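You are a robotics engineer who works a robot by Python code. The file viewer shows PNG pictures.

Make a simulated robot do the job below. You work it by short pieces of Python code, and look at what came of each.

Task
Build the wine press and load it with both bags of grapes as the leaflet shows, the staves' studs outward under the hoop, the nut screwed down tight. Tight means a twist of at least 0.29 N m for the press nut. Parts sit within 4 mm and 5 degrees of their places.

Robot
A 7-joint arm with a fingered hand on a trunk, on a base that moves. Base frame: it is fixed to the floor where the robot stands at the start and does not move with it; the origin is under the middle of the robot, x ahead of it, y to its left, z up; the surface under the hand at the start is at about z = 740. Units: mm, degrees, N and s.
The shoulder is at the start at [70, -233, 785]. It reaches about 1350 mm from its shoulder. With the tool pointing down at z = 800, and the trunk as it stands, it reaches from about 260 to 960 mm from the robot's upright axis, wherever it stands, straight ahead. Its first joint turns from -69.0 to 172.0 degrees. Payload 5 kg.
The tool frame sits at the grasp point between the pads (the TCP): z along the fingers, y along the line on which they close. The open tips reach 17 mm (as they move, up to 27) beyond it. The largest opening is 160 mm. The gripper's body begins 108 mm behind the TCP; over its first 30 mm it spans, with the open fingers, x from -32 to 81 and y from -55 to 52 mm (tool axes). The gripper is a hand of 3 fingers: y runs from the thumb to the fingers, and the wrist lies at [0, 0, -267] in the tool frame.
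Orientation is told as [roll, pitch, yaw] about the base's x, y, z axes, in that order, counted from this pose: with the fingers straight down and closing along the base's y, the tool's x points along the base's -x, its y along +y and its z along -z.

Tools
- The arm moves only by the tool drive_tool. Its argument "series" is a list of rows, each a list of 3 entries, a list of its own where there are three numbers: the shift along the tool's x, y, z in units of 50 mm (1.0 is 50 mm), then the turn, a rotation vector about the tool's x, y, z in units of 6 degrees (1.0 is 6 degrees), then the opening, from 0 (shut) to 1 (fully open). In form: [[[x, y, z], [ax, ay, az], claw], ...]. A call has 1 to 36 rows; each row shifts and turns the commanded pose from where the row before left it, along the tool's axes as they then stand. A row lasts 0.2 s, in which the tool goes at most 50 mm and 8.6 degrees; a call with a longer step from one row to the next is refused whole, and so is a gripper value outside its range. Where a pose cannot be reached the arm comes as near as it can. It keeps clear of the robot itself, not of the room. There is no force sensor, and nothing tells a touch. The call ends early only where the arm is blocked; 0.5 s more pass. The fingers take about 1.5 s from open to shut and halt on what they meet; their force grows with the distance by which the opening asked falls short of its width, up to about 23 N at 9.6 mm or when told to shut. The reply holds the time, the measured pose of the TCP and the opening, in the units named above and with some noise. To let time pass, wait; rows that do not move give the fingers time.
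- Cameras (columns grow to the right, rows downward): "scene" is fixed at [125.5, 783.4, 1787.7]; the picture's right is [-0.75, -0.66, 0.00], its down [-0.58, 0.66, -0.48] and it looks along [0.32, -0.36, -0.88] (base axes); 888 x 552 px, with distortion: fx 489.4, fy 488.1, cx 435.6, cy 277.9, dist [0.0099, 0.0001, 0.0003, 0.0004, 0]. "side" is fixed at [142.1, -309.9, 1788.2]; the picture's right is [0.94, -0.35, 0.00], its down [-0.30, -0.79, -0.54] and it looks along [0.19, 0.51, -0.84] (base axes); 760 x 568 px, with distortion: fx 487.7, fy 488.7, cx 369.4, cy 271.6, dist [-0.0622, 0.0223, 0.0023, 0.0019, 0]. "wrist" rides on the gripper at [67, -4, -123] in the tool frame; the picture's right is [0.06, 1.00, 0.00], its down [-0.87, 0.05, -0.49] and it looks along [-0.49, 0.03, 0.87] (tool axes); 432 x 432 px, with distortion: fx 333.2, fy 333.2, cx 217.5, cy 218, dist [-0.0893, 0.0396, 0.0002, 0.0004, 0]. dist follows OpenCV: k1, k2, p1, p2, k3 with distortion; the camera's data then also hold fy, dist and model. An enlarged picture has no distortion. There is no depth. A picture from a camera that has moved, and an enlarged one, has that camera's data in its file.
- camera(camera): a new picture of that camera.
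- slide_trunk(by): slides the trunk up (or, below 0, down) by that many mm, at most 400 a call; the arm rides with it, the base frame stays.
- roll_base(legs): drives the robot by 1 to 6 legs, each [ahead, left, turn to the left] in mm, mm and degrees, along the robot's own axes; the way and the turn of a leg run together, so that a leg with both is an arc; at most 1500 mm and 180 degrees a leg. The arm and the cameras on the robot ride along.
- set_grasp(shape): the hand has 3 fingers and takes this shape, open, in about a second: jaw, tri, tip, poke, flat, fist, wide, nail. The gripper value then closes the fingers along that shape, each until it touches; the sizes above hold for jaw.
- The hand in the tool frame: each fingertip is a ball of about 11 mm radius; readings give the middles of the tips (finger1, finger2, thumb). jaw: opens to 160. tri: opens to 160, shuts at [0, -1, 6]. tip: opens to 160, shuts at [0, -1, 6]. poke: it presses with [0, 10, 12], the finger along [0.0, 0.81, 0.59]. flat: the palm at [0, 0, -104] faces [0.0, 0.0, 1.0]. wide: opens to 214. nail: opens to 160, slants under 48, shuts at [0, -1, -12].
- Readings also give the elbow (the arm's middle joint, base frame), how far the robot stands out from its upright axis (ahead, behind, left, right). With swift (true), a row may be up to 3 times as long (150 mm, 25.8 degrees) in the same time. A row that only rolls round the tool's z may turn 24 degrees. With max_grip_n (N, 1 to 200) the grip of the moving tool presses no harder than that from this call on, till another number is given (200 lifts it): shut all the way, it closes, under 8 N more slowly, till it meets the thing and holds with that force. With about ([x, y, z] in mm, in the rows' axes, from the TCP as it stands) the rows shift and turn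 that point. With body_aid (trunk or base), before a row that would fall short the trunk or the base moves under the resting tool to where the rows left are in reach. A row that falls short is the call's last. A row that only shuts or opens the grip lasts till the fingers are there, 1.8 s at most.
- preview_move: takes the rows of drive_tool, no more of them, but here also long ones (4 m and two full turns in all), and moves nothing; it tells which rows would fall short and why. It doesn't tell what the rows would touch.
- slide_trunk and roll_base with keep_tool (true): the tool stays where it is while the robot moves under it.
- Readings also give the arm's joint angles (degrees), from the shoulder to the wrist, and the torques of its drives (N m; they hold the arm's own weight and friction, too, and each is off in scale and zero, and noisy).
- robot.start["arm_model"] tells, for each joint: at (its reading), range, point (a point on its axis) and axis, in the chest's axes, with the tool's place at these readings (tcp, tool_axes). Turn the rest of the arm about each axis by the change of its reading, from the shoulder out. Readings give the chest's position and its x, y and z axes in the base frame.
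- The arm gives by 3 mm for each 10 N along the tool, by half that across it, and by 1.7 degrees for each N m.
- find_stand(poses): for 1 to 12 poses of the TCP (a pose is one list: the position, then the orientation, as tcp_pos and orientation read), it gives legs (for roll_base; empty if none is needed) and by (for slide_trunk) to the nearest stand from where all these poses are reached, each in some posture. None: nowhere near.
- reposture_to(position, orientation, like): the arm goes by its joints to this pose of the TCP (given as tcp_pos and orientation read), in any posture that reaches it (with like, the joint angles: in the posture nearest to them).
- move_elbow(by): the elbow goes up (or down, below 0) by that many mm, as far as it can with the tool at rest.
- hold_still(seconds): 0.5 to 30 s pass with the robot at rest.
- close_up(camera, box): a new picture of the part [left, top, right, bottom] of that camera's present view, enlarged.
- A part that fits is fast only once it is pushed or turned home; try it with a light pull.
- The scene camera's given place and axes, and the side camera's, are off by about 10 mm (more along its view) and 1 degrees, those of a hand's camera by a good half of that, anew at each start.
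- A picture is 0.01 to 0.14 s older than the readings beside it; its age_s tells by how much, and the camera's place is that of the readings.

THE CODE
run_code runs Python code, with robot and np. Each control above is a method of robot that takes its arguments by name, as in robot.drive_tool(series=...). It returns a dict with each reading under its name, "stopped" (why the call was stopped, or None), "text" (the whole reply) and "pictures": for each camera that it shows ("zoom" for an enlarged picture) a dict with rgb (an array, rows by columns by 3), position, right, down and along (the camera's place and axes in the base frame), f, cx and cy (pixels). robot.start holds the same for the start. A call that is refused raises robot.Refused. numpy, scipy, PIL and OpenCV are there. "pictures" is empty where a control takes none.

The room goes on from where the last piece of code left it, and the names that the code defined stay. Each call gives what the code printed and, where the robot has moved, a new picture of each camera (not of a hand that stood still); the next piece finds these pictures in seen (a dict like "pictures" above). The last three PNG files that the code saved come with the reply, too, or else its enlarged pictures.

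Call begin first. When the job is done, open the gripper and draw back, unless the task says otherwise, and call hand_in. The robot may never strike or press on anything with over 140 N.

Request:
begin()

```text
The code runs in /workdir/runs/start0.
t: 0.0
tcp_pos: [774.8, -28.4, 974.4]
orientation: [0.1, 0.1, 0.0]
opening: 159.9
shape: jaw
fingertips: [[15.6, 90.2, 7.3], [-15.1, 90.0, 7.2], [0.1, -92.0, 5.4]]
joint angles: [150.4, 2.0, -136.6, 71.1, -83.7, 68.5, 45.6]
joint torques: [38.21, 10.61, 6.66, -9.58, 0.13, 0.31, 0.2]
elbow: [372.7, -226.8, 1257.1]
trunk travel left (down, up): [-175.0, 765.0]
robot x, y, heading: [-0.7, 0.1, 0.3]
stands out: [836.0, 280.0, 280.0, 324.0]
chest position: [2.8, -1.8, 784.0]
chest axes: [[1.0, 0.0, -0.004], [0.0, 1.0, 0.0017], [0.004, -0.0017, 1.0]]
at 0 s; pictures: scene, wrist, side
```

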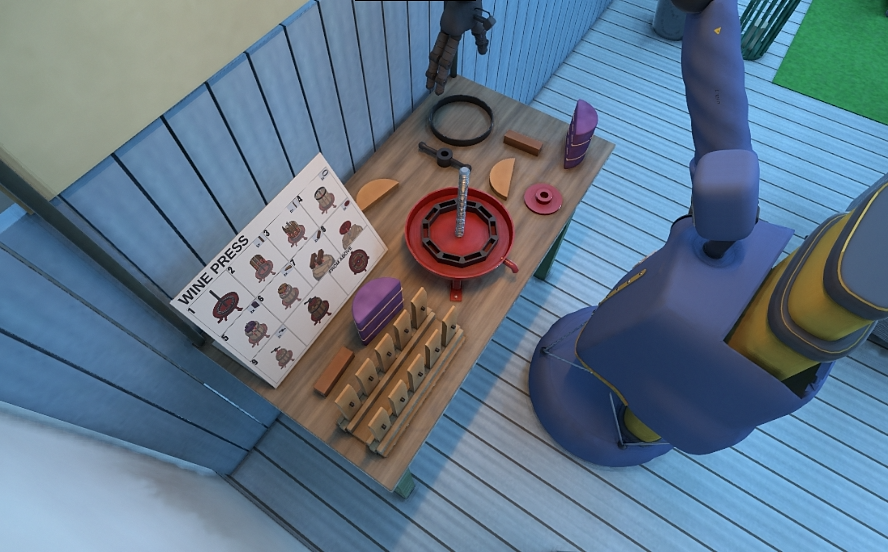

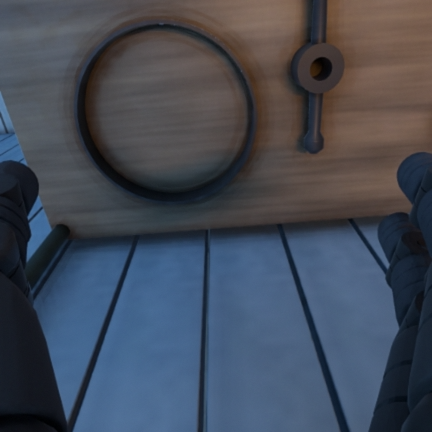

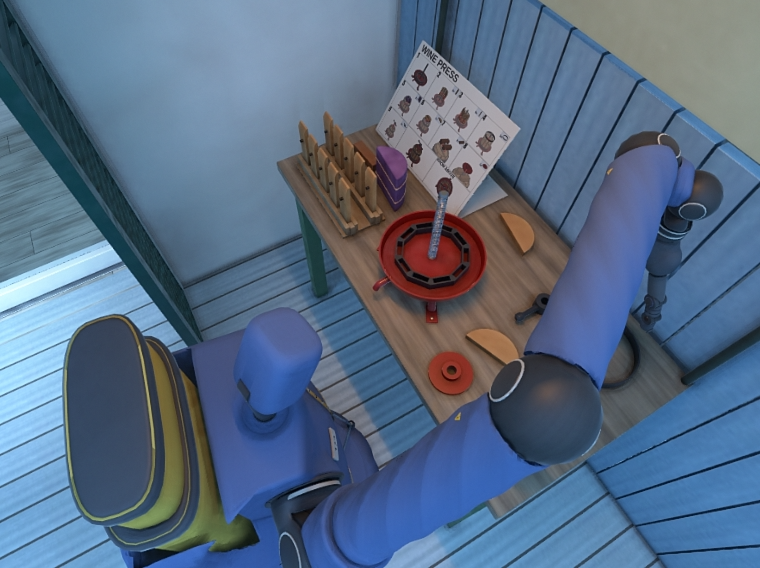

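```python
print(robot.start.keys())
print(robot.start['arm_model'])
from PIL import Image
def save(p,name,scale=1):
    im=Image.fromarray(p['rgb'] if isinstance(p,dict) else p)
    if scale!=1: im=im.resize((int(im.width*scale),int(im.height*scale)),Image.LANCZOS)
    im.save(name)
r=robot.close_up(camera='scene',box=[160,140,400,400])
print(r['text']); p=r['pictures']['zoom']; print({k:v for k,v in p.items() if k!='rgb'},p['rgb'].shape)
save(p,'a.png')
r=robot.close_up(camera='side',box=[370,30,530,220])
save(r['pictures']['zoom'],'b.png')
print({k:v for k,v in robot.start['pictures']['scene'].items() if k!='rgb'})
```

```text
dict_keys(['stopped', 'text', 't', 'tcp_pos', 'orientation', 'opening', 'shape', 'fingertips', 'joint angles', 'joint torques', 'elbow', 'trunk travel left (down, up)', 'robot x, y, heading', 'stands out', 'chest position', 'chest axes', 'pictures', 'arm_model'])
{'at': [150.39, 1.96, -136.55, 71.09, -83.71, 68.53, 45.62], 'range': [[-66.0, 170.0], [-23.0, 147.0], [-147.0, 147.0], [2.0, 144.0], [-84.0, 84.0], [-115.0, 115.0], [-172.0, 172.0]], 'point': [[66.8, -143.9, 1.1], [66.8, -231.8, 1.2], [149.4, -237.4, 147.9], [366.5, -224.4, 477.6], [702.0, 37.1, 497.4], [764.9, -24.3, 463.5], [765.3, -24.4, 408.5]], 'axis': [[0.0, -1.0, 0.0017], [0.8714, -0.0009, -0.4906], [0.4903, -0.0328, 0.8709], [-0.5871, 0.7262, 0.3578], [0.255, -0.2536, 0.9331], [0.6994, 0.7148, 0.0031], [0.0071, -0.0026, -1.0]], 'slides': [False, False, False, False, False, False, False], 'tcp': [766.8, -25.0, 196.8], 'tool_axes': [[-1.0, -0.0001, -0.0071], [-0.0001, 1.0, -0.0026], [0.0071, -0.0026, -1.0]]}
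2.11 times; it has an f, cx and cy of its own
{'position': array([ 125.5,  783.4, 1787.7]), 'right': array([-0.7522, -0.659 ,  0.    ]), 'down': array([-0.577 ,  0.6585, -0.4831]), 'along': array([ 0.3184, -0.3634, -0.8755]), 'f': 1032.1, 'cx': 771.4, 'cy': 291.4, 'age_s': 0.07} (549, 888, 3)
{'position': array([ 125.5,  783.4, 1787.7]), 'right': array([-0.7522, -0.659 ,  0.    ]), 'down': array([-0.577 ,  0.6585, -0.4831]), 'along': array([ 0.3184, -0.3634, -0.8755]), 'f': 489.4, 'cx': 435.6, 'cy': 277.9, 'fy': 488.1, 'dist': array([0.0099, 0.0001, 0.0003, 0.0004, 0.    ]), 'model': 'radial', 'age_s': 0.07}
at 0 s; pictures: a.png, b.png
```

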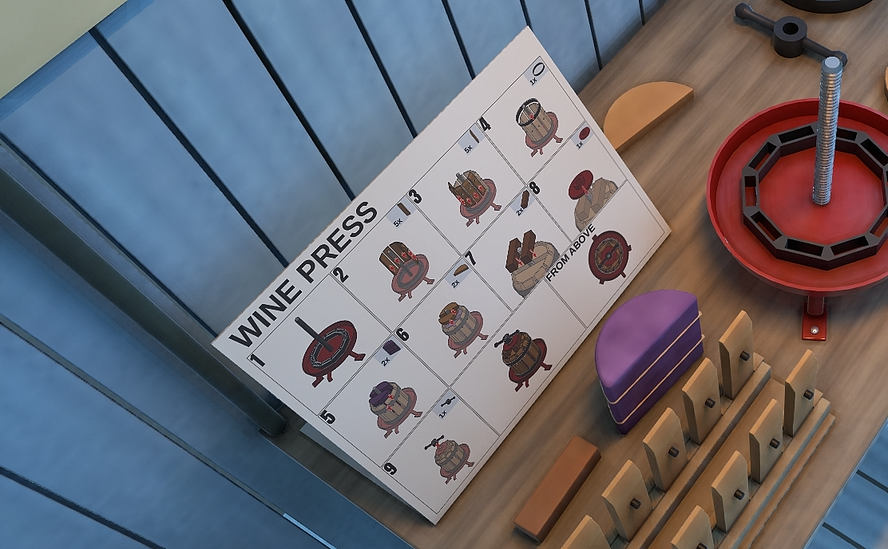

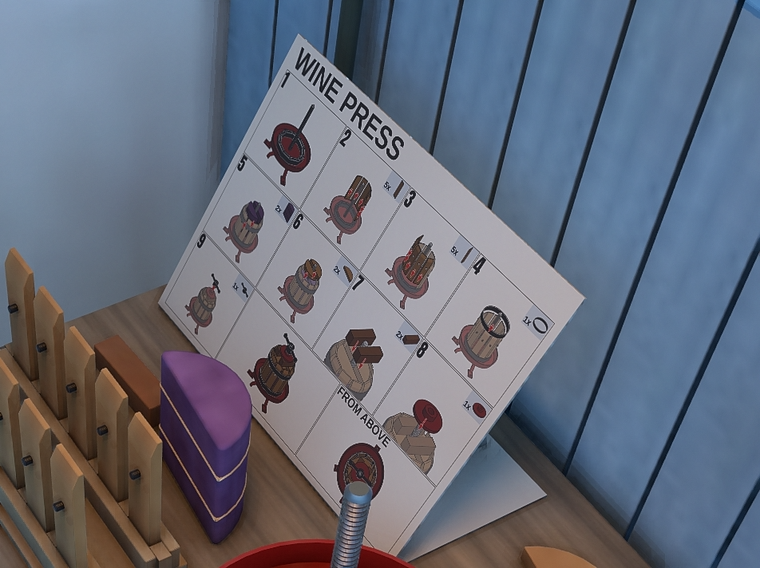

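```python
import cv2
def ray(p,u,v):
    f=p['f']; fy=p.get('fy',f)
    if 'dist' in p and p['dist'] is not None:
        K=np.array([[f,0,p['cx']],[0,fy,p['cy']],[0,0,1.]])
        x,y=cv2.undistortPoints(np.array([[[u,v]]],float),K,np.array(p['dist'],float))[0,0]
    else: x,y=(u-p['cx'])/f,(v-p['cy'])/fy
    d=np.array(p['right'])*x+np.array(p['down'])*y+np.array(p['along'])
    return np.array(p['position'],float),d/np.linalg.norm(d)
def onz(p,u,v,z):
    o,d=ray(p,u,v); return o+d*(z-o[2])/d[2]
def proj(p,X):
    X=np.atleast_2d(np.array(X,float))-p['position']
    z=X@p['along']; x=X@p['right']/z; y=X@p['down']/z
    if 'dist' in p and p['dist'] is not None:
        k1,k2,p1,p2,k3=p['dist']; r2=x*x+y*y; s=1+k1*r2+k2*r2**2+k3*r2**3
        x,y=x*s+2*p1*x*y+p2*(r2+2*x*x), y*s+p1*(r2+2*y*y)+2*p2*x*y
    return np.stack([p['cx']+p['f']*x,p['cy']+p.get('fy',p['f'])*y],-1)
def tri(*obs):
    A=np.zeros((3,3));b=np.zeros(3);L=[]
    for p,u,v in obs:
        o,d=ray(p,u,v);M=np.eye(3)-np.outer(d,d);A+=M;b+=M@o;L.append((M,o))
    X=np.linalg.solve(A,b);return X,[round(float(np.linalg.norm(M@(X-o))),1) for M,o in L]
S=robot.start['pictures']['scene'];D=robot.start['pictures']['side']
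C=[tri((S,171,303),(D,422,40)),tri((S,320,152),(D,521,130)),tri((S,276,388),(D,375,129))]
print(C)
TL,TR,BL=[c[0] for c in C]
def zoom(cam,box): return robot.close_up(camera=cam,box=box)['pictures']['zoom']
def rectify(p,O,ex,ey,W,H):
    u,v=np.meshgrid(np.arange(W),np.arange(H))
    X=O+u.reshape(-1,1)/W*ex+v.reshape(-1,1)/H*ey
    m=proj(p,X).reshape(H,W,2).astype(np.float32)
    return cv2.remap(p['rgb'],m[...,0],m[...,1],cv2.INTER_CUBIC),m
W,H=1600,1150
acc=np.zeros((H,W,3));w=np.zeros((H,W,1))
for x0 in (165,280):
  for y0 in (145,225,305):
    p=zoom('scene',[x0,y0,x0+140,y0+90])
    im,m=rectify(p,TL,TR-TL,BL-TL,W,H)
    ok=((m[...,0]>2)&(m[...,0]<p['rgb'].shape[1]-3)&(m[...,1]>2)&(m[...,1]<p['rgb'].shape[0]-3))[...,None]
    acc+=im*ok;w+=ok
save((acc/np.maximum(w,1)).astype(np.uint8),'a.png')
```

```text
[(array([ 717.31843944,  805.3613722 , 1022.43510147]), [1.1, 1.1]), (array([ 787.69652678,  395.88085209, 1017.36164039]), [0.7, 0.7]), (array([573.76651843, 782.92673261, 770.67876564]), [0.4, 0.4])]
at 0 s; pictures: a.png
```

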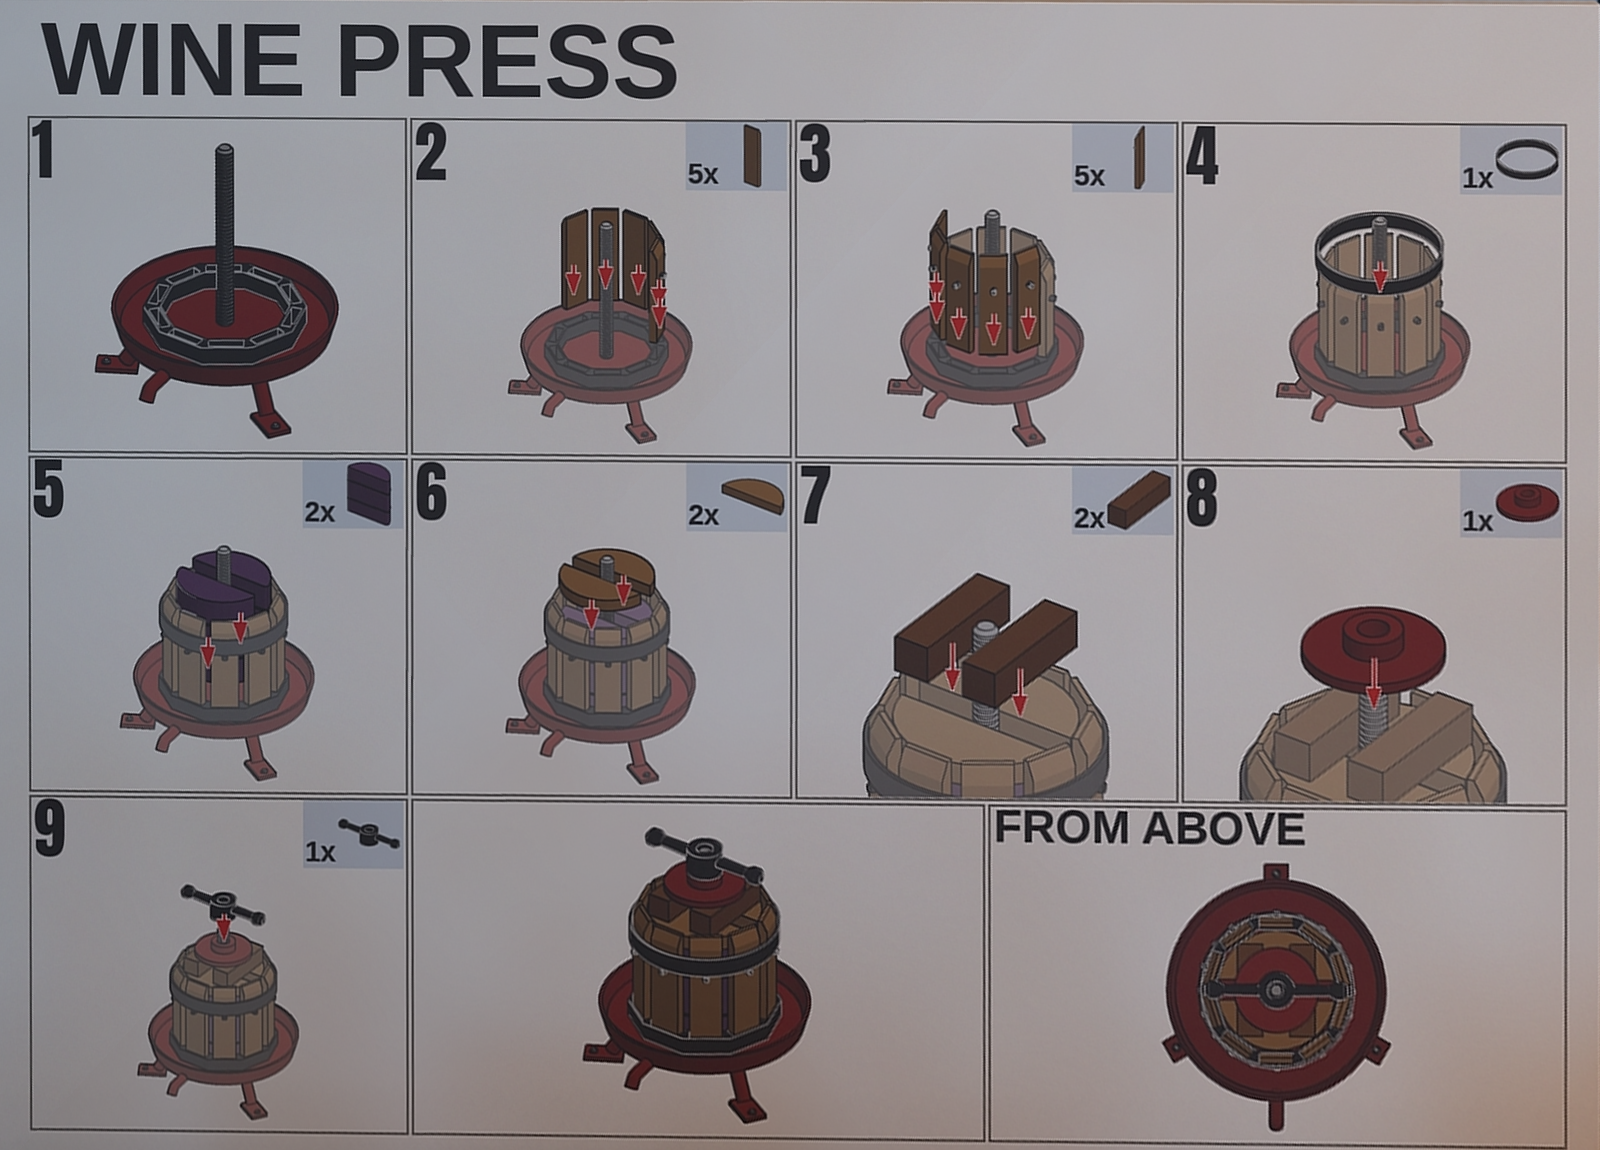

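```python
Z1=zoom('scene',[385,155,535,310]);save(Z1,'a.png')
Z2=zoom('scene',[305,270,485,470]);save(Z2,'b.png')
Z3=zoom('scene',[410,85,620,225]);save(Z3,'c.png')
```

```text
at 0 s; pictures: a.png, b.png, c.png
```

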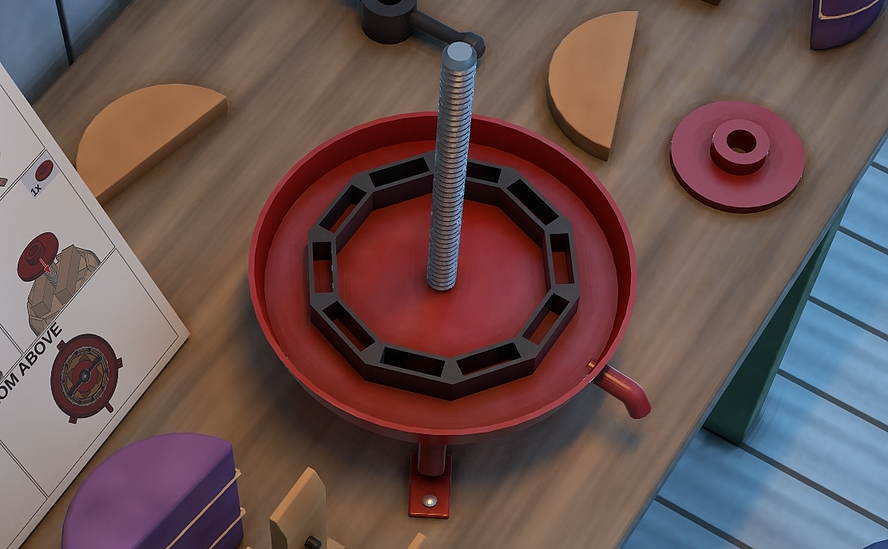

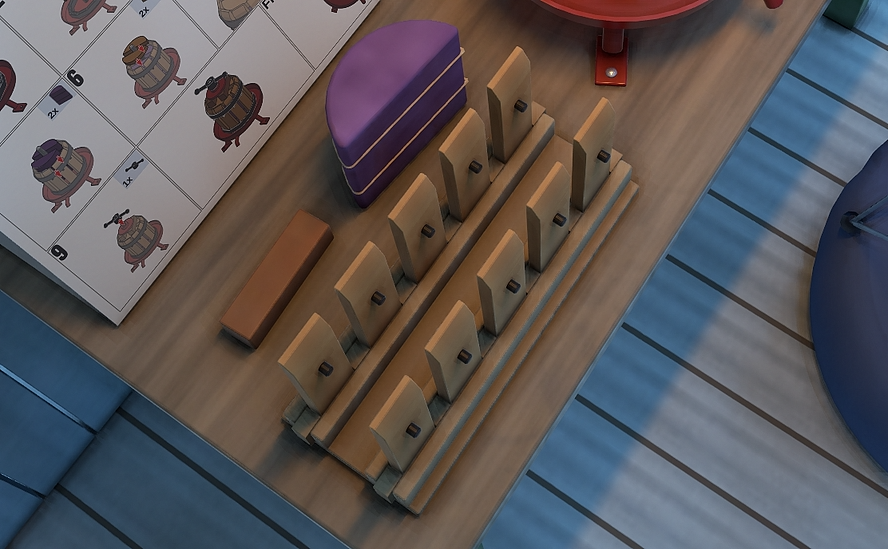

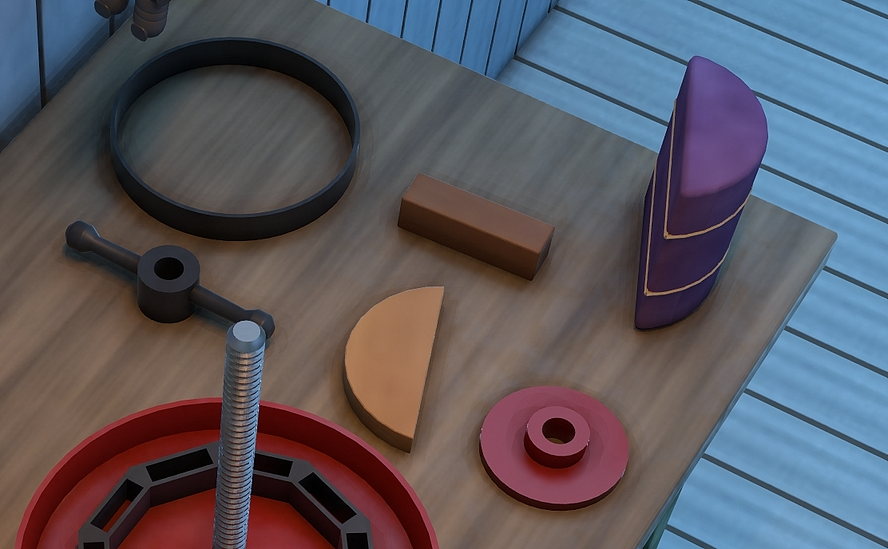

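```python
Y1=zoom('side',[360,175,510,330]);save(Y1,'a.png')
Y2=zoom('side',[275,100,435,245]);save(Y2,'b.png')
Y3=zoom('side',[410,200,610,400]);save(Y3,'c.png')
```

```text
at 0 s; pictures: a.png, b.png, c.png
```

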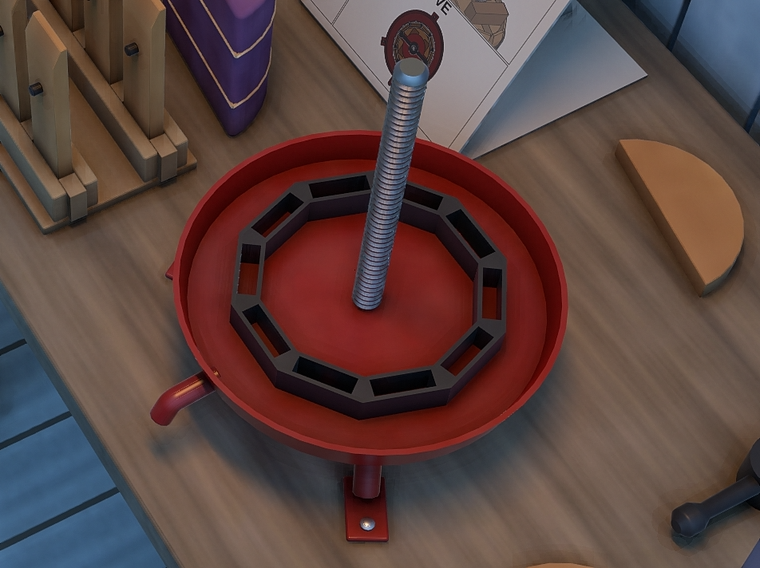

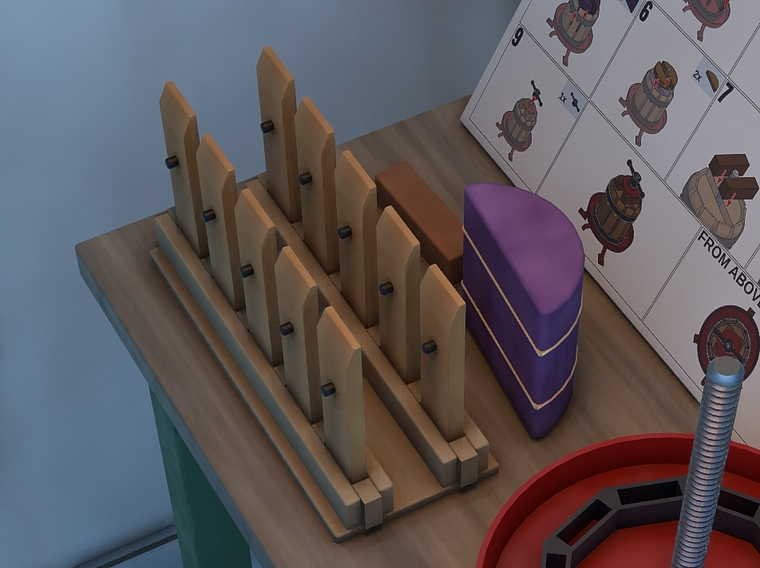

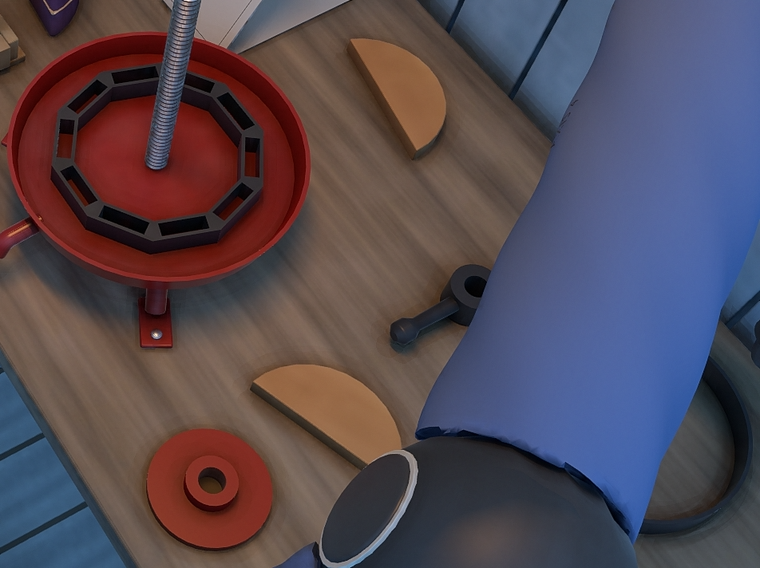

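```python
np.set_printoptions(precision=1,suppress=True,linewidth=150)
for n,a,b in [('spindle top',(Z1,459,52),(Y1,410,67)),('bolt',(Z1,430,501),(Y1,367,524)),('spout',(Z1,640,410),(Y1,160,417)),
 ('plate hole',(Z3,558,431),(Y3,211,481)),('half1 c',(Z1,227,97),(Y1,703,287)),('half2 c',(Z3,412,438),(Y3,252,383)),('nut',(Z3,168,267),(Y3,478,286)),
 ('stud f1',(Z2,605,156),(Y2,326,390)),('stud f5',(Z2,414,431),(Y2,169,163)),('stud b1',(Z2,522,106),(Y2,427,348)),('stud b5',(Z2,327,370),(Y2,265,128)),
 ('top f1',(Z2,605,98),(Y2,350,342)),('top f5',(Z2,373,424),(Y2,167,82)),('spindle base',(Z1,442,280),(Y1,367,298))]:
    print(n,tri(a,b))
print(robot.start['text'])
```

```text
spindle top (array([ 514.1,  256.6, 1049.7]), [2.0, 2.0])
bolt (array([532.1, 248.9, 489.9]), [20.6, 20.6])
spout (array([360.8, 235.5, 798.2]), [2.5, 2.5])
plate hole (array([445.4,  -5.8, 780.6]), [2.6, 2.6])
half1 c (array([756.4, 211.4, 778.1]), [0.0, 0.0])
half2 c (array([515.5,  59.4, 775.9]), [1.7, 1.7])
nut (array([724.3,  65.2, 794.8]), [1.5, 1.5])
stud f1 (array([357.9, 464.5, 872.8]), [1.8, 1.8])
stud f5 (array([324.2, 699.9, 873.3]), [0.5, 0.5])
stud b1 (array([430.8, 474.7, 873.3]), [1.5, 1.5])
stud b5 (array([397.3, 709.8, 873.5]), [0.9, 0.9])
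top f1 (array([372. , 449.6, 927.5]), [0.9, 0.9])
top f5 (array([335. , 718.6, 925.9]), [0.3, 0.3])
spindle base (array([514.3, 256.9, 825.2]), [2.6, 2.6])
t: 0.0
tcp_pos: [774.8, -28.4, 974.4]
orientation: [0.1, 0.1, 0.0]
opening: 159.9
shape: jaw
fingertips: [[15.6, 90.2, 7.3], [-15.1, 90.0, 7.2], [0.1, -92.0, 5.4]]
joint angles: [150.4, 2.0, -136.6, 71.1, -83.7, 68.5, 45.6]
joint torques: [38.21, 10.61, 6.66, -9.58, 0.13, 0.31, 0.2]
elbow: [372.7, -226.8, 1257.1]
trunk travel left (down, up): [-175.0, 765.0]
robot x, y, heading: [-0.7, 0.1, 0.3]
stands out: [836.0, 280.0, 280.0, 324.0]
chest position: [2.8, -1.8, 784.0]
chest axes: [[1.0, 0.0, -0.004], [0.0, 1.0, 0.0017], [0.004, -0.0017, 1.0]]
at 0 s; pictures: none, as the robot has not moved
```

```python
from scipy.spatial.transform import Rotation as Rot
R0=np.diag([-1.,1,-1])
def RM(rpy): return Rot.from_euler('xyz',rpy,degrees=True).as_matrix()@R0
def RPY(R): return Rot.from_matrix(R@R0).as_euler('xyz',degrees=True)
def Rz(a): return Rot.from_euler('z',a,degrees=True).as_matrix()
def Yaw(a): return RM([0,0,a])
class St: pass
st=St(); st.p=np.array(robot.start['tcp_pos'],float); st.R=RM(robot.start['orientation']); st.g=1.0; st.last=robot.start
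def mkrows(p0,Ra,p1,Rb,g,step=40,astep=8,rv=None):
    d=np.array(p1,float)-p0
    if rv is None: rv=Rot.from_matrix(Ra.T@Rb).as_rotvec(degrees=True)
    n=max(1,int(np.ceil(max(np.linalg.norm(d)/step,np.linalg.norm(rv)/astep)-1e-9)))
    rows=[];R=Ra.copy();dR=Rot.from_rotvec(rv/n,degrees=True).as_matrix()
    for i in range(n):
        rows.append([list(map(float,R.T@d/n/50)),list(map(float,rv/n/6)),float(g)]);R=R@dR
    return rows
poses=[[514,256,1180,0,0,y] for y in (-90,0,90,180)]+[[335,700,915,0,0,98],[430,470,915,0,0,98],[780,-50,770,0,0,0],[760,260,770,0,0,0],[450,-150,850,0,0,0]]
print(robot.find_stand(poses=poses)['text'])
for P in poses:
    print(P,robot.preview_move(series=mkrows(st.p,st.R,P[:3],RM(P[3:]),1,step=200,astep=45))['text'])
```

```text
legs: [[0.0, 300.0, 0.0]]
by: 0.0
[514, 256, 1180, 0, 0, -90] would fall short: row 2, 3 (row 2: joint 1 at its end (1 is at the shoulder); short by 11.0 mm and 2.0 degrees; another posture of the arm reaches the last pose; with body_aid the robot looks for a place from which the rows are in reach)
fingertips at the last pose, as now bent (base frame): [[602.0, 272.0, 1173.0], [602.0, 242.0, 1173.0], [420.0, 257.0, 1175.0]]
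[514, 256, 1180, 0, 0, 0] would fall short: row 2, 3 (row 2: joint 1 at its end (1 is at the shoulder); short by 6.0 mm and 0.0 degrees; another posture of the arm reaches the last pose; with body_aid the robot looks for a place from which the rows are in reach)
fingertips at the last pose, as now bent (base frame): [[497.0, 347.0, 1173.0], [527.0, 347.0, 1173.0], [512.0, 165.0, 1175.0]]
[514, 256, 1180, 0, 0, 90] would fall short: row 2, 3 (row 2: joint 1 at its end (1 is at the shoulder); short by 11.0 mm and 2.0 degrees; another posture of the arm reaches the last pose; with body_aid the robot looks for a place from which the rows are in reach)
fingertips at the last pose, as now bent (base frame): [[422.0, 242.0, 1173.0], [422.0, 272.0, 1173.0], [604.0, 257.0, 1175.0]]
[514, 256, 1180, 0, 0, 180] would fall short: row 3, 4 (row 3: the arm would meet the robot's body; short by 51.0 mm and 21.0 degrees; another posture of the arm reaches the last pose; with body_aid the robot looks for a place from which the rows are in reach)
fingertips at the last pose, as now bent (base frame): [[527.0, 167.0, 1174.0], [497.0, 167.0, 1173.0], [512.0, 349.0, 1175.0]]
[335, 700, 915, 0, 0, 98] would fall short: row 3, 4, 5 (row 3: the arm would meet the robot's body; short by 85.0 mm and 10.0 degrees; no clear posture reaches the last pose from here; it does with the base 0.0 mm ahead and 300.0 to the left; with body_aid the robot looks for a place from which the rows are in reach)
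fingertips at the last pose, as now bent (base frame): [[247.0, 673.0, 907.0], [243.0, 703.0, 907.0], [425.0, 714.0, 909.0]]
[430, 470, 915, 0, 0, 98] would fall short: row 4 (row 4: the arm would meet the robot's body; short by 124.0 mm and 20.0 degrees; no clear posture reaches the last pose from here; it does with the base 71.0 mm ahead and 71.0 to the left; it does with the tool turned by [15.0, 2.0, 0.0] degrees about the base axes; with body_aid the robot looks for a place from which the rows are in reach)
fingertips at the last pose, as now bent (base frame): [[342.0, 444.0, 908.0], [338.0, 473.0, 908.0], [520.0, 484.0, 910.0]]
[780, -50, 770, 0, 0, 0] every row is in reach
fingertips at the last pose, as now bent (base frame): [[764.0, 41.0, 764.0], [794.0, 41.0, 764.0], [779.0, -141.0, 766.0]]
[760, 260, 770, 0, 0, 0] every row is in reach
fingertips at the last pose, as now bent (base frame): [[744.0, 351.0, 763.0], [774.0, 351.0, 764.0], [759.0, 169.0, 766.0]]
[450, -150, 850, 0, 0, 0] every row is in reach
fingertips at the last pose, as now bent (base frame): [[434.0, -59.0, 844.0], [464.0, -59.0, 844.0], [449.0, -241.0, 846.0]]
at 0 s; pictures: scene, wrist, side
```

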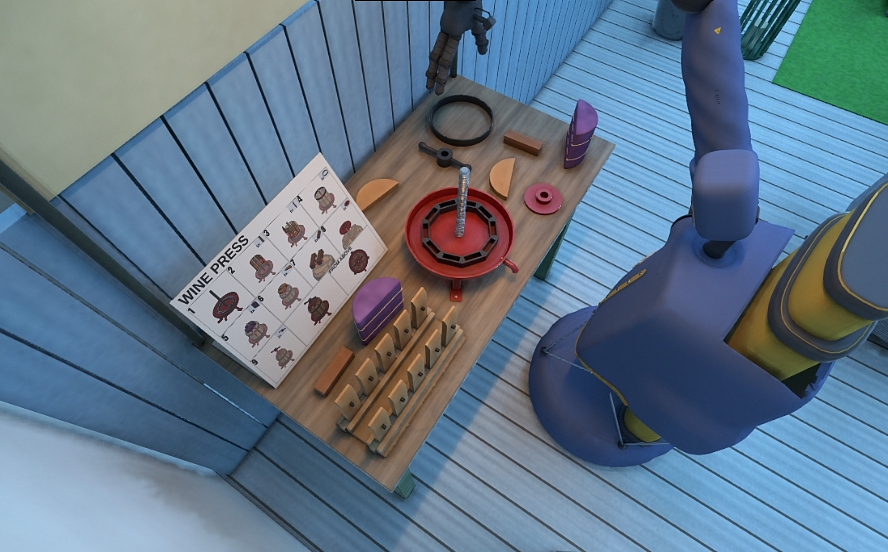

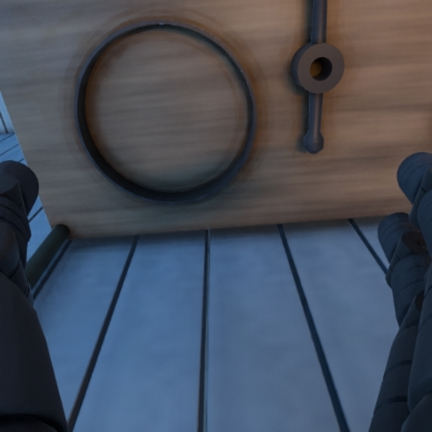

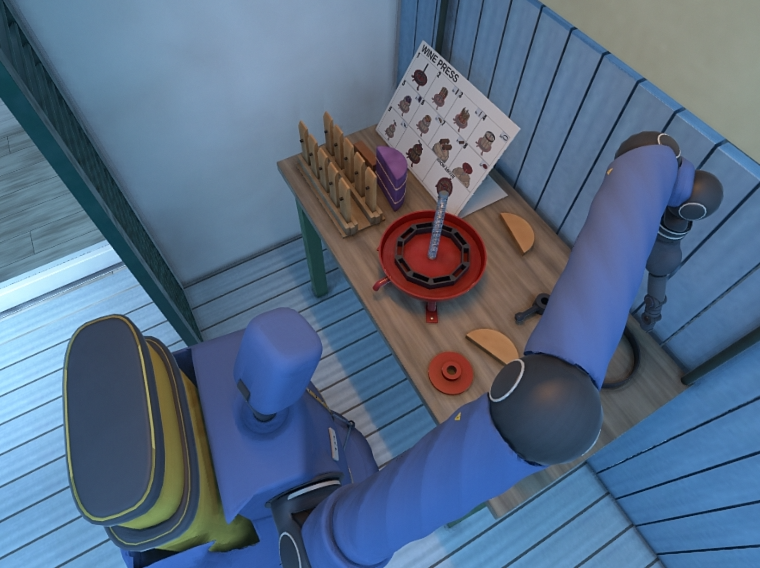

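```python
print('table',[onz(S,u,v,755) for u,v in [(392,489),(615,143),(456,76)]],[onz(D,u,v,755) for u,v in [(277,162),(495,517),(688,385)]])
print('floor',[onz(D,u,v,0) for u,v in [(200,345),(165,300),(190,285),(300,238),(320,296),(0,310),(110,265)]])
print('floorS',[onz(S,u,v,0) for u,v in [(403,497),(540,278),(220,478),(320,551),(530,375),(620,465)]])
AM=robot.start['arm_model']
q0=np.array(AM['at']);PT=np.array(AM['point']);AX=np.array(AM['axis']);AX/=np.linalg.norm(AX,axis=1)[:,None];RG=np.array(AM['range'])
def rodr(a,t):
    K=np.array([[0,-a[2],a[1]],[a[2],0,-a[0]],[-a[1],a[0],0]]);return np.eye(3)+np.sin(t)*K+(1-np.cos(t))*K@K
def fk(q):
    R=np.eye(3);t=np.zeros(3);P=[];A=[]
    for i in range(7):
        P.append(R@PT[i]+t);A.append(R@AX[i])
        Ri=rodr(AX[i],np.radians(q[i]-q0[i]));t=t+R@(PT[i]-Ri@PT[i]);R=R@Ri
    return R@np.array(AM['tcp'])+t,R@np.array(AM['tool_axes']).T,np.array(P),np.array(A)
def ik(p,R,q,it=80):
    q=np.array(q,float);mid=RG.mean(1);half=(RG[:,1]-RG[:,0])/2
    for k in range(it):
        pp,RR,P,A=fk(q);e=np.r_[(p-pp)/300,Rot.from_matrix(R@RR.T).as_rotvec()]
        J=np.vstack([np.cross(A,pp-P).T/300,A.T]);Ji=J.T@np.linalg.inv(J@J.T+1e-4*np.eye(6))
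        g=-((q-mid)/half)**5*0.15*(k<it-8)
        dq=Ji@e+(np.eye(7)-Ji@J)@g
        dq*=min(1,0.3/np.abs(dq).max());q=np.clip(q+np.degrees(dq),RG[:,0],RG[:,1])
    return q,np.linalg.norm(e)*300
print(fk(np.zeros(7))[2],fk(np.zeros(7))[3],fk(np.zeros(7))[0])
rng=np.random.default_rng(0)
for h in (784,1000,1200,1400):
  for y in (300,450):
    print('h',h,'y',y)
    for P in ([514,256,1100],[335,700,915]):
        sols=[]
        for k in range(8):
            q,e=ik(np.array(P)-[0,y,h],Yaw(0),rng.uniform(RG[:,0],RG[:,1]))
            if e<1 and not any(np.abs(q-s).max()<25 for s in sols): sols.append(q)
        for s in sols: print('  ',P,s.round(0),(fk(s)[2][3]+[0,y,h]).round(0))
```

```text
table [array([255.4, 763.8, 755. ]), array([ 407.2, -310.2,  755. ]), array([ 928.3, -229.2,  755. ])] [array([257.4, 769.6, 755. ]), array([ 404.7, -297.8,  755. ]), array([ 936.5, -220.5,  755. ])]
floor [array([-209.9,  680. ,    0. ]), array([-314.7,  940.1,    0. ]), array([-200.9,  976.5,    0. ]), array([ 316.9, 1048.1,    0. ]), array([310.5, 724.7,   0. ]), array([-1001.7,  1147.3,     0. ]), array([-526.3, 1211.8,    0. ])]
floorS [array([305.7, 743. ,   0. ]), array([ 448. , -245.1,    0. ]), array([ 813.8, 1108.3,    0. ]), array([ 397.2, 1031.3,    0. ]), array([233.8, 121.8,   0. ]), array([-185.4,  177.5,    0. ])]
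[[   66.8  -143.9     1.1]
 [   66.8  -231.8     1.3]
 [   67.4  -232.2  -167.2]
 [  106.8  -232.8  -560.2]
 [   70.7  -233.6  -984.5]
 [   71.1  -233.8 -1078.7]
 [   71.3  -234.  -1133.7]] [[ 0. -1.  0.]
 [-1. -0. -0.]
 [ 0. -0. -1.]
 [ 0. -1.  0.]
 [-1. -0. -0.]
 [ 0. -1.  0.]
 [ 0. -0. -1.]] [   72.1  -234.3 -1345.4]
h 784 y 300
h 784 y 450
   [335, 700, 915] [152.   2. -86. 107. -67.  59. 121.] [ 330.  240. 1282.]
h 1000 y 300
   [514, 256, 1100] [ 153.   26. -109.  117.  -74.   55.   89.] [ 314. -149. 1458.]
   [335, 700, 915] [137. -18. -89. 103. -62.  39. 131.] [ 421.  277. 1386.]
h 1000 y 450
   [514, 256, 1100] [ 159.   38. -118.  121.  -82.   54.   73.] [ 248. -101. 1428.]
   [514, 256, 1100] [-12. 147.  49. 121. -69.  57.  75.] [ 192.  -67. 1470.]
h 1200 y 300
   [514, 256, 1100] [ 135.   28. -106.  130.  -68.   34.  103.] [ 436. -166. 1555.]
h 1200 y 450
   [514, 256, 1100] [-29. 141.  51. 135. -61.  35.  89.] [ 306. -113. 1589.]
   [335, 700, 915] [118. -12. -98. 125. -62.  15. 139.] [ 545.  371. 1456.]
h 1400 y 300
   [514, 256, 1100] [ 116.   25. -112.  134.  -66.   10.  106.] [ 541. -141. 1620.]
h 1400 y 450
   [514, 256, 1100] [-49. 143.  45. 139. -55.  10.  92.] [ 433.  -96. 1691.]
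   [335, 700, 915] [  95.  -16. -110.  119.  -69.   -6.  133.] [ 597.  404. 1433.]
at 0 s; pictures: none, as the robot has not moved
```

```python
import time
t0=time.time()
mid=RG.mean(1);half=(RG[:,1]-RG[:,0])/2
def margin(q): return np.minimum(q-RG[:,0],RG[:,1]-q)[:6].min()
def evalstand(x,y,hd,h,Ps,verbose=False):
    q=np.array([110,20,-100,100,-50,20,60.]);ms=[];out=[]
    for P in Ps:
        p=Rz(-hd)@(np.array(P[:3])-[x,y,h])
        q,e=ik(p,Yaw(-60),q,it=35)
        J=fk(q)[2]
        seg=np.array([J[2]+(J[3]-J[2])*s for s in np.linspace(0.3,1,5)]+[J[3]+(J[5]-J[3])*s for s in np.linspace(0,1,5)]+[p])
        dbody=np.hypot(seg[:,0]+30,seg[:,1]).min()
        ms.append((margin(q) if e<2 else -e,dbody));out.append((q.round(0),(Rz(hd)@J[3]+[x,y,h]).round(0)))
    if verbose:
        for P,o,m in zip(Ps,out,ms): print(P,o,np.round(m))
    return np.min(ms,axis=0)
Ps=[[514,256,1200],[440,256,960],[590,256,960],[430,470,1100],[335,700,1100],[335,700,900],[360,460,900]]
res=[]
for x,y in [(0,0),(-100,0),(-200,0),(-100,150),(-200,150),(-100,300),(-200,250)]:
  for hd in (20,40,60):
    for h in (1100,1300,1500):
        res.append((x,y,hd,h,*evalstand(x,y,hd,h,Ps)))
res=np.array(res);print(res[np.argsort(-res[:,4])][:25],time.time()-t0)
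```

```text
[[-100.     0.    40.  1500.    11.   411.9]
 [-200.   250.    20.  1500.    10.1  428.6]
 [   0.     0.    40.  1500.     9.9  399.2]
 [-200.     0.    40.  1500.     9.7  417.8]
 [-200.   150.    20.  1300.     9.6  379.9]
 [-100.   300.    20.  1500.     9.2  431.2]
 [-200.   150.    20.  1500.     9.1  396. ]
 [-100.     0.    40.  1300.     8.   395.6]
 [-100.   150.    20.  1300.     7.4  372.3]
 [   0.     0.    40.  1300.     7.2  382.9]
 [-100.   150.    20.  1500.     7.   388.3]
 [-200.   250.    20.  1300.     6.7  408.4]
 [-100.   150.    20.  1100.     6.2  324.2]
 [-200.     0.    40.  1300.     6.2  403.9]
 [-100.   150.    40.  1500.     6.1  454.1]
 [-200.   150.    20.  1100.     5.5  327.4]
 [   0.     0.    40.  1100.     5.   330.2]
 [-200.   150.    40.  1500.     4.6  464.4]
 [-100.     0.    40.  1100.     3.3  341.1]
 [-100.   300.    20.  1300.     3.1  411.2]
 [-200.   250.    20.  1100.     2.3  362.5]
 [-200.     0.    40.  1100.     1.8  346.9]
 [   0.     0.    60.  1500.     1.7  467.4]
 [-100.   150.    40.  1300.     1.2  431.7]
 [-100.     0.    60.  1500.     0.5  479.8]] 9.892945528030396
at 0 s; pictures: none, as the robot has not moved
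```

```python
for s in [(0,0,40,1400),(-100,0,40,1400),(-150,150,25,1400),(-150,150,25,1200)]:
    print(s);evalstand(*s,Ps+[[780,-100,770],[760,260,770],[480,-200,850],[445,0,770]],True)
```

```text
(0, 0, 40, 1400)
[514, 256, 1200] (array([ 125.,   37., -112.,  131.,  -72.,   21.,  152.]), array([ 698., -121., 1664.])) [ 12. 491.]
[440, 256, 960] (array([ 100.,   29., -115.,  133.,  -69.,   -7.,  161.]), array([ 742.,   -1., 1475.])) [ 11. 503.]
[590, 256, 960] (array([  99.,   41., -114.,  121.,  -71.,   -3.,  139.]), array([ 759., -109., 1460.])) [ 13. 520.]
[430, 470, 1100] (array([ 111.,   13., -109.,  111.,  -70.,   14.,  158.]), array([ 658.,  131., 1592.])) [ 14. 460.]
[335, 700, 1100] (array([ 108.,  -12., -108.,   77.,  -73.,   22.,  149.]), array([ 503.,  313., 1556.])) [ 11. 398.]
[335, 700, 900] (array([  88.,  -12., -107.,   70.,  -74.,    4.,  143.]), array([ 515.,  331., 1376.])) [ 10. 407.]
[360, 460, 900] (array([  91.,    8., -110.,  110.,  -71.,   -5.,  160.]), array([ 658.,  192., 1403.])) [ 13. 463.]
[780, -100, 770] (array([  69.,   77., -101.,  107.,  -61.,  -13.,   87.]), array([ 661., -452., 1339.])) [ 23. 535.]
[760, 260, 770] (array([  76.,   43., -102.,   91.,  -69.,  -11.,  108.]), array([ 752., -135., 1289.])) [ 15. 519.]
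[480, -200, 850] (array([ 49.,  96., -94., 144., -57., -32.,  99.]), array([ 549., -576., 1413.])) [ -6. 524.]
[445, 0, 770] (array([  59.,   61., -103.,  137.,  -72.,  -39.,  132.]), array([ 702., -331., 1237.])) [  7. 468.]
(-100, 0, 40, 1400)
[514, 256, 1200] (array([ 125.,   41., -117.,  122.,  -74.,   21.,  138.]), array([ 606., -157., 1648.])) [ 10. 498.]
[440, 256, 960] (array([ 100.,   38., -114.,  126.,  -70.,   -4.,  146.]), array([ 657.,  -80., 1465.])) [ 14. 516.]
[590, 256, 960] (array([  99.,   44., -113.,  111.,  -72.,    0.,  125.]), array([ 660., -142., 1454.])) [ 12. 524.]
[430, 470, 1100] (array([ 111.,   18., -112.,  105.,  -70.,   16.,  146.]), array([ 583.,   88., 1585.])) [ 14. 472.]
[335, 700, 1100] (array([ 107.,   -7., -111.,   73.,  -73.,   23.,  141.]), array([ 437.,  290., 1554.])) [ 11. 411.]
[335, 700, 900] (array([  89.,   -8., -108.,   66.,  -73.,    6.,  135.]), array([ 450.,  306., 1380.])) [ 11. 420.]
[360, 460, 900] (array([  92.,   15., -110.,  105.,  -70.,   -3.,  149.]), array([ 594.,  136., 1406.])) [ 14. 478.]
[780, -100, 770] (array([  72.,   73., -101.,   93.,  -62.,   -6.,   79.]), array([ 582., -417., 1334.])) [ 22. 536.]
[760, 260, 770] (array([  76.,   41., -101.,   77.,  -68.,   -5.,   96.]), array([ 652., -119., 1290.])) [ 16. 518.]
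[480, -200, 850] (array([ 55.,  96., -91., 135., -60., -22.,  93.]), array([ 449., -576., 1412.])) [  9. 524.]
[445, 0, 770] (array([ 58.,  67., -95., 129., -69., -31., 117.]), array([ 587., -382., 1265.])) [ 15. 530.]
(-150, 150, 25, 1400)
[514, 256, 1200] (array([ 125.,   39., -116.,  120.,  -74.,   21.,  138.]), array([ 495., -166., 1650.])) [ 10. 496.]
[440, 256, 960] (array([ 100.,   38., -114.,  126.,  -70.,   -4.,  145.]), array([ 560., -126., 1465.])) [ 14. 516.]
[590, 256, 960] (array([  99.,   40., -113.,  108.,  -71.,    1.,  126.]), array([ 557., -147., 1456.])) [ 13. 519.]
[430, 470, 1100] (array([ 111.,   16., -110.,  110.,  -70.,   15.,  153.]), array([ 528.,   72., 1590.])) [ 14. 468.]
[335, 700, 1100] (array([ 108.,   -8., -106.,   86.,  -72.,   20.,  154.]), array([ 437.,  294., 1566.])) [ 12. 408.]
[335, 700, 900] (array([  89.,   -9., -107.,   79.,  -73.,    2.,  149.]), array([ 456.,  310., 1382.])) [ 11. 418.]
[360, 460, 900] (array([  92.,   14., -111.,  111.,  -70.,   -5.,  156.]), array([ 553.,  110., 1407.])) [ 14. 476.]
[780, -100, 770] (array([  76.,   60., -103.,   77.,  -64.,   -1.,   77.]), array([ 477., -332., 1320.])) [ 20. 534.]
[760, 260, 770] (array([  77.,   33., -102.,   70.,  -69.,   -3.,   98.]), array([ 558.,  -80., 1288.])) [ 15. 507.]
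[480, -200, 850] (array([ 63.,  90., -91., 122., -66., -14.,  89.]), array([ 273., -528., 1386.])) [ 18. 529.]
[445, 0, 770] (array([ 61.,  68., -95., 123., -68., -25., 110.]), array([ 417., -400., 1281.])) [ 16. 532.]
(-150, 150, 25, 1200)
[514, 256, 1200] (array([ 144.,   34., -121.,  112.,  -78.,   41.,  130.]), array([ 400., -170., 1581.])) [  6. 455.]
[440, 256, 960] (array([ 122.,   38., -114.,  129.,  -72.,   17.,  148.]), array([ 506., -154., 1434.])) [ 12. 498.]
[590, 256, 960] (array([ 120.,   39., -118.,  111.,  -74.,   19.,  129.]), array([ 513., -157., 1416.])) [ 10. 502.]
[430, 470, 1100] (array([ 129.,   16., -110.,  107.,  -71.,   34.,  150.]), array([ 452.,   39., 1540.])) [ 13. 436.]
[335, 700, 1100] (array([ 126.,   -8., -107.,   83.,  -72.,   38.,  152.]), array([ 367.,  264., 1518.])) [ 12. 372.]
[335, 700, 900] (array([ 108.,   -8., -107.,   86.,  -72.,   20.,  154.]), array([ 437.,  294., 1366.])) [ 12. 408.]
[360, 460, 900] (array([ 112.,   15., -108.,  118.,  -69.,   13.,  162.]), array([ 522.,   87., 1398.])) [ 15. 463.]
[780, -100, 770] (array([  99.,   65., -113.,   87.,  -76.,    5.,   82.]), array([ 461., -365., 1232.])) [  8. 537.]
[760, 260, 770] (array([  98.,   35., -113.,   82.,  -72.,    9.,  107.]), array([ 565., -101., 1252.])) [ 12. 513.]
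[480, -200, 850] (array([ 76.,  95., -75., 130., -84.,   1.,  95.]), array([ 234., -548., 1215.])) [-45. 524.]
[445, 0, 770] (array([  93.,   72., -105.,  136.,  -81.,   -8.,  123.]), array([ 418., -418., 1202.])) [  3. 538.]
at 0 s; pictures: none, as the robot has not moved
```

```python
def show(r,keys=('t','stopped','tcp_pos','orientation','opening','joint angles')):
    print(' | '.join(f"{k}: {r.get(k)}" for k in keys))
r=robot.slide_trunk(by=200);show(r)
r=robot.slide_trunk(by=380,keep_tool=True);print(r['text'])
```

```text
t: 3.0 | stopped: None | tcp_pos: [776.4, -28.9, 1174.2] | orientation: [0.2, 0.1, 0.0] | opening: 159.9 | joint angles: [150.4, 1.9, -136.7, 70.9, -83.9, 68.8, 45.4]
t: 9.1
tcp_pos: [774.9, -28.7, 1173.1]
orientation: [0.2, 0.1, 0.0]
opening: 159.9
shape: jaw
fingertips: [[16.2, 90.4, 5.8], [-15.0, 90.3, 5.9], [0.1, -92.0, 5.4]]
joint angles: [126.5, 16.6, -123.7, 99.0, -62.9, 30.8, 79.5]
joint torques: [47.33, 3.21, 16.18, -3.8, 0.12, 0.41, 0.17]
elbow: [520.4, -364.9, 1669.9]
trunk travel left (down, up): [-755.0, 185.0]
robot x, y, heading: [-0.7, 0.1, 0.3]
stands out: [833.0, 280.0, 280.0, 457.0]
chest position: [6.1, -2.7, 1362.9]
chest axes: [[1.0, 0.0, -0.0048], [0.0, 1.0, 0.0024], [0.0048, -0.0024, 1.0]]
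at 9 s; pictures: scene, wrist, side
```

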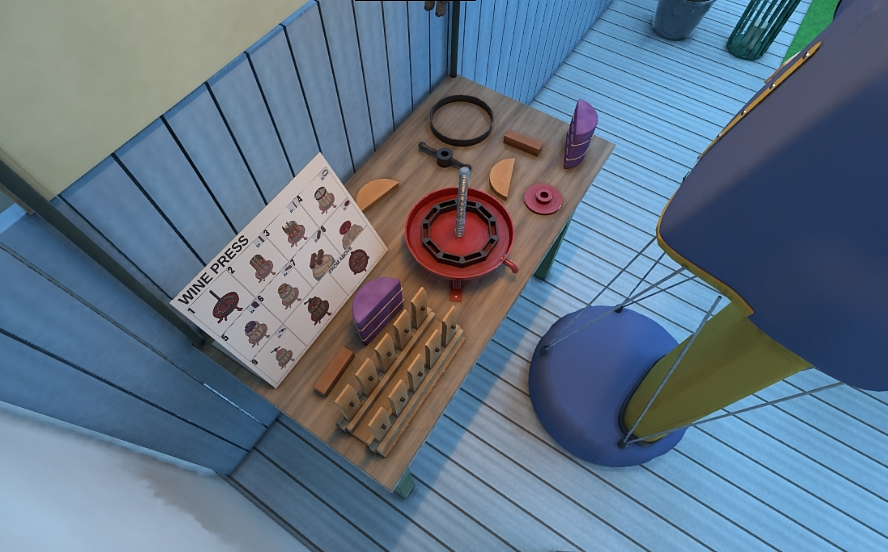

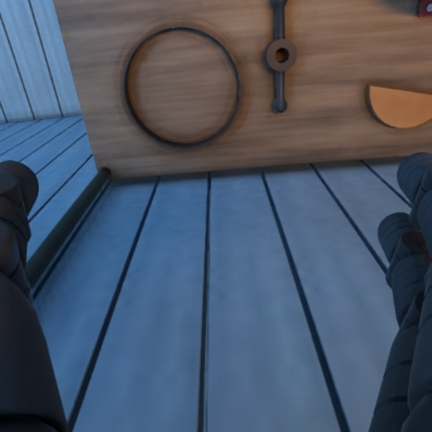

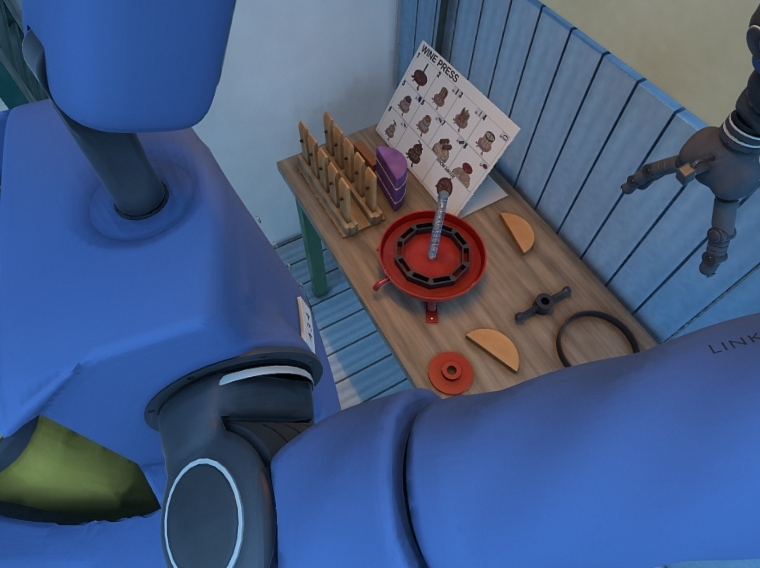

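```python
REF={}
REF['Dpress']=zoom('side',[370,205,497,300]);REF['Dsp']=zoom('side',[370,170,497,265]);REF['Drack']=zoom('side',[285,105,412,200]);REF['Drack2']=zoom('side',[285,150,412,245])
REF['Dnut']=zoom('side',[460,275,587,370]);REF['Dhoop']=zoom('side',[530,290,657,385]);REF['Dplate']=zoom('side',[410,310,537,405])
REF['Spress']=zoom('scene',[386,188,534,280]);REF['Ssp']=zoom('scene',[386,150,534,242])
r=robot.roll_base(legs=[[-150,150,0],[0,0,25]]);print(r['text'])
```

```text
t: 12.1
tcp_pos: [561.7, 449.1, 1174.8]
orientation: [0.1, 0.2, 25.1]
opening: 160.0
shape: jaw
fingertips: [[16.2, 90.4, 5.8], [-15.0, 90.3, 5.9], [0.1, -92.0, 5.4]]
joint angles: [126.6, 16.6, -123.7, 99.1, -62.9, 30.9, 79.4]
joint torques: [46.19, 1.38, 16.34, -3.96, 0.31, 0.41, 0.21]
elbow: [474.6, 38.8, 1671.8]
trunk travel left (down, up): [-753.0, 187.0]
robot x, y, heading: [-154.0, 146.7, 25.3]
stands out: [833.0, 280.0, 280.0, 459.0]
chest position: [-144.8, 146.7, 1363.1]
chest axes: [[0.9056, 0.4241, -0.0046], [-0.4241, 0.9056, 0.003], [0.0054, -0.0008, 1.0]]
at 12 s; pictures: scene, wrist, side, 036_zoom.png, 037_zoom.png, 038_zoom.png
```

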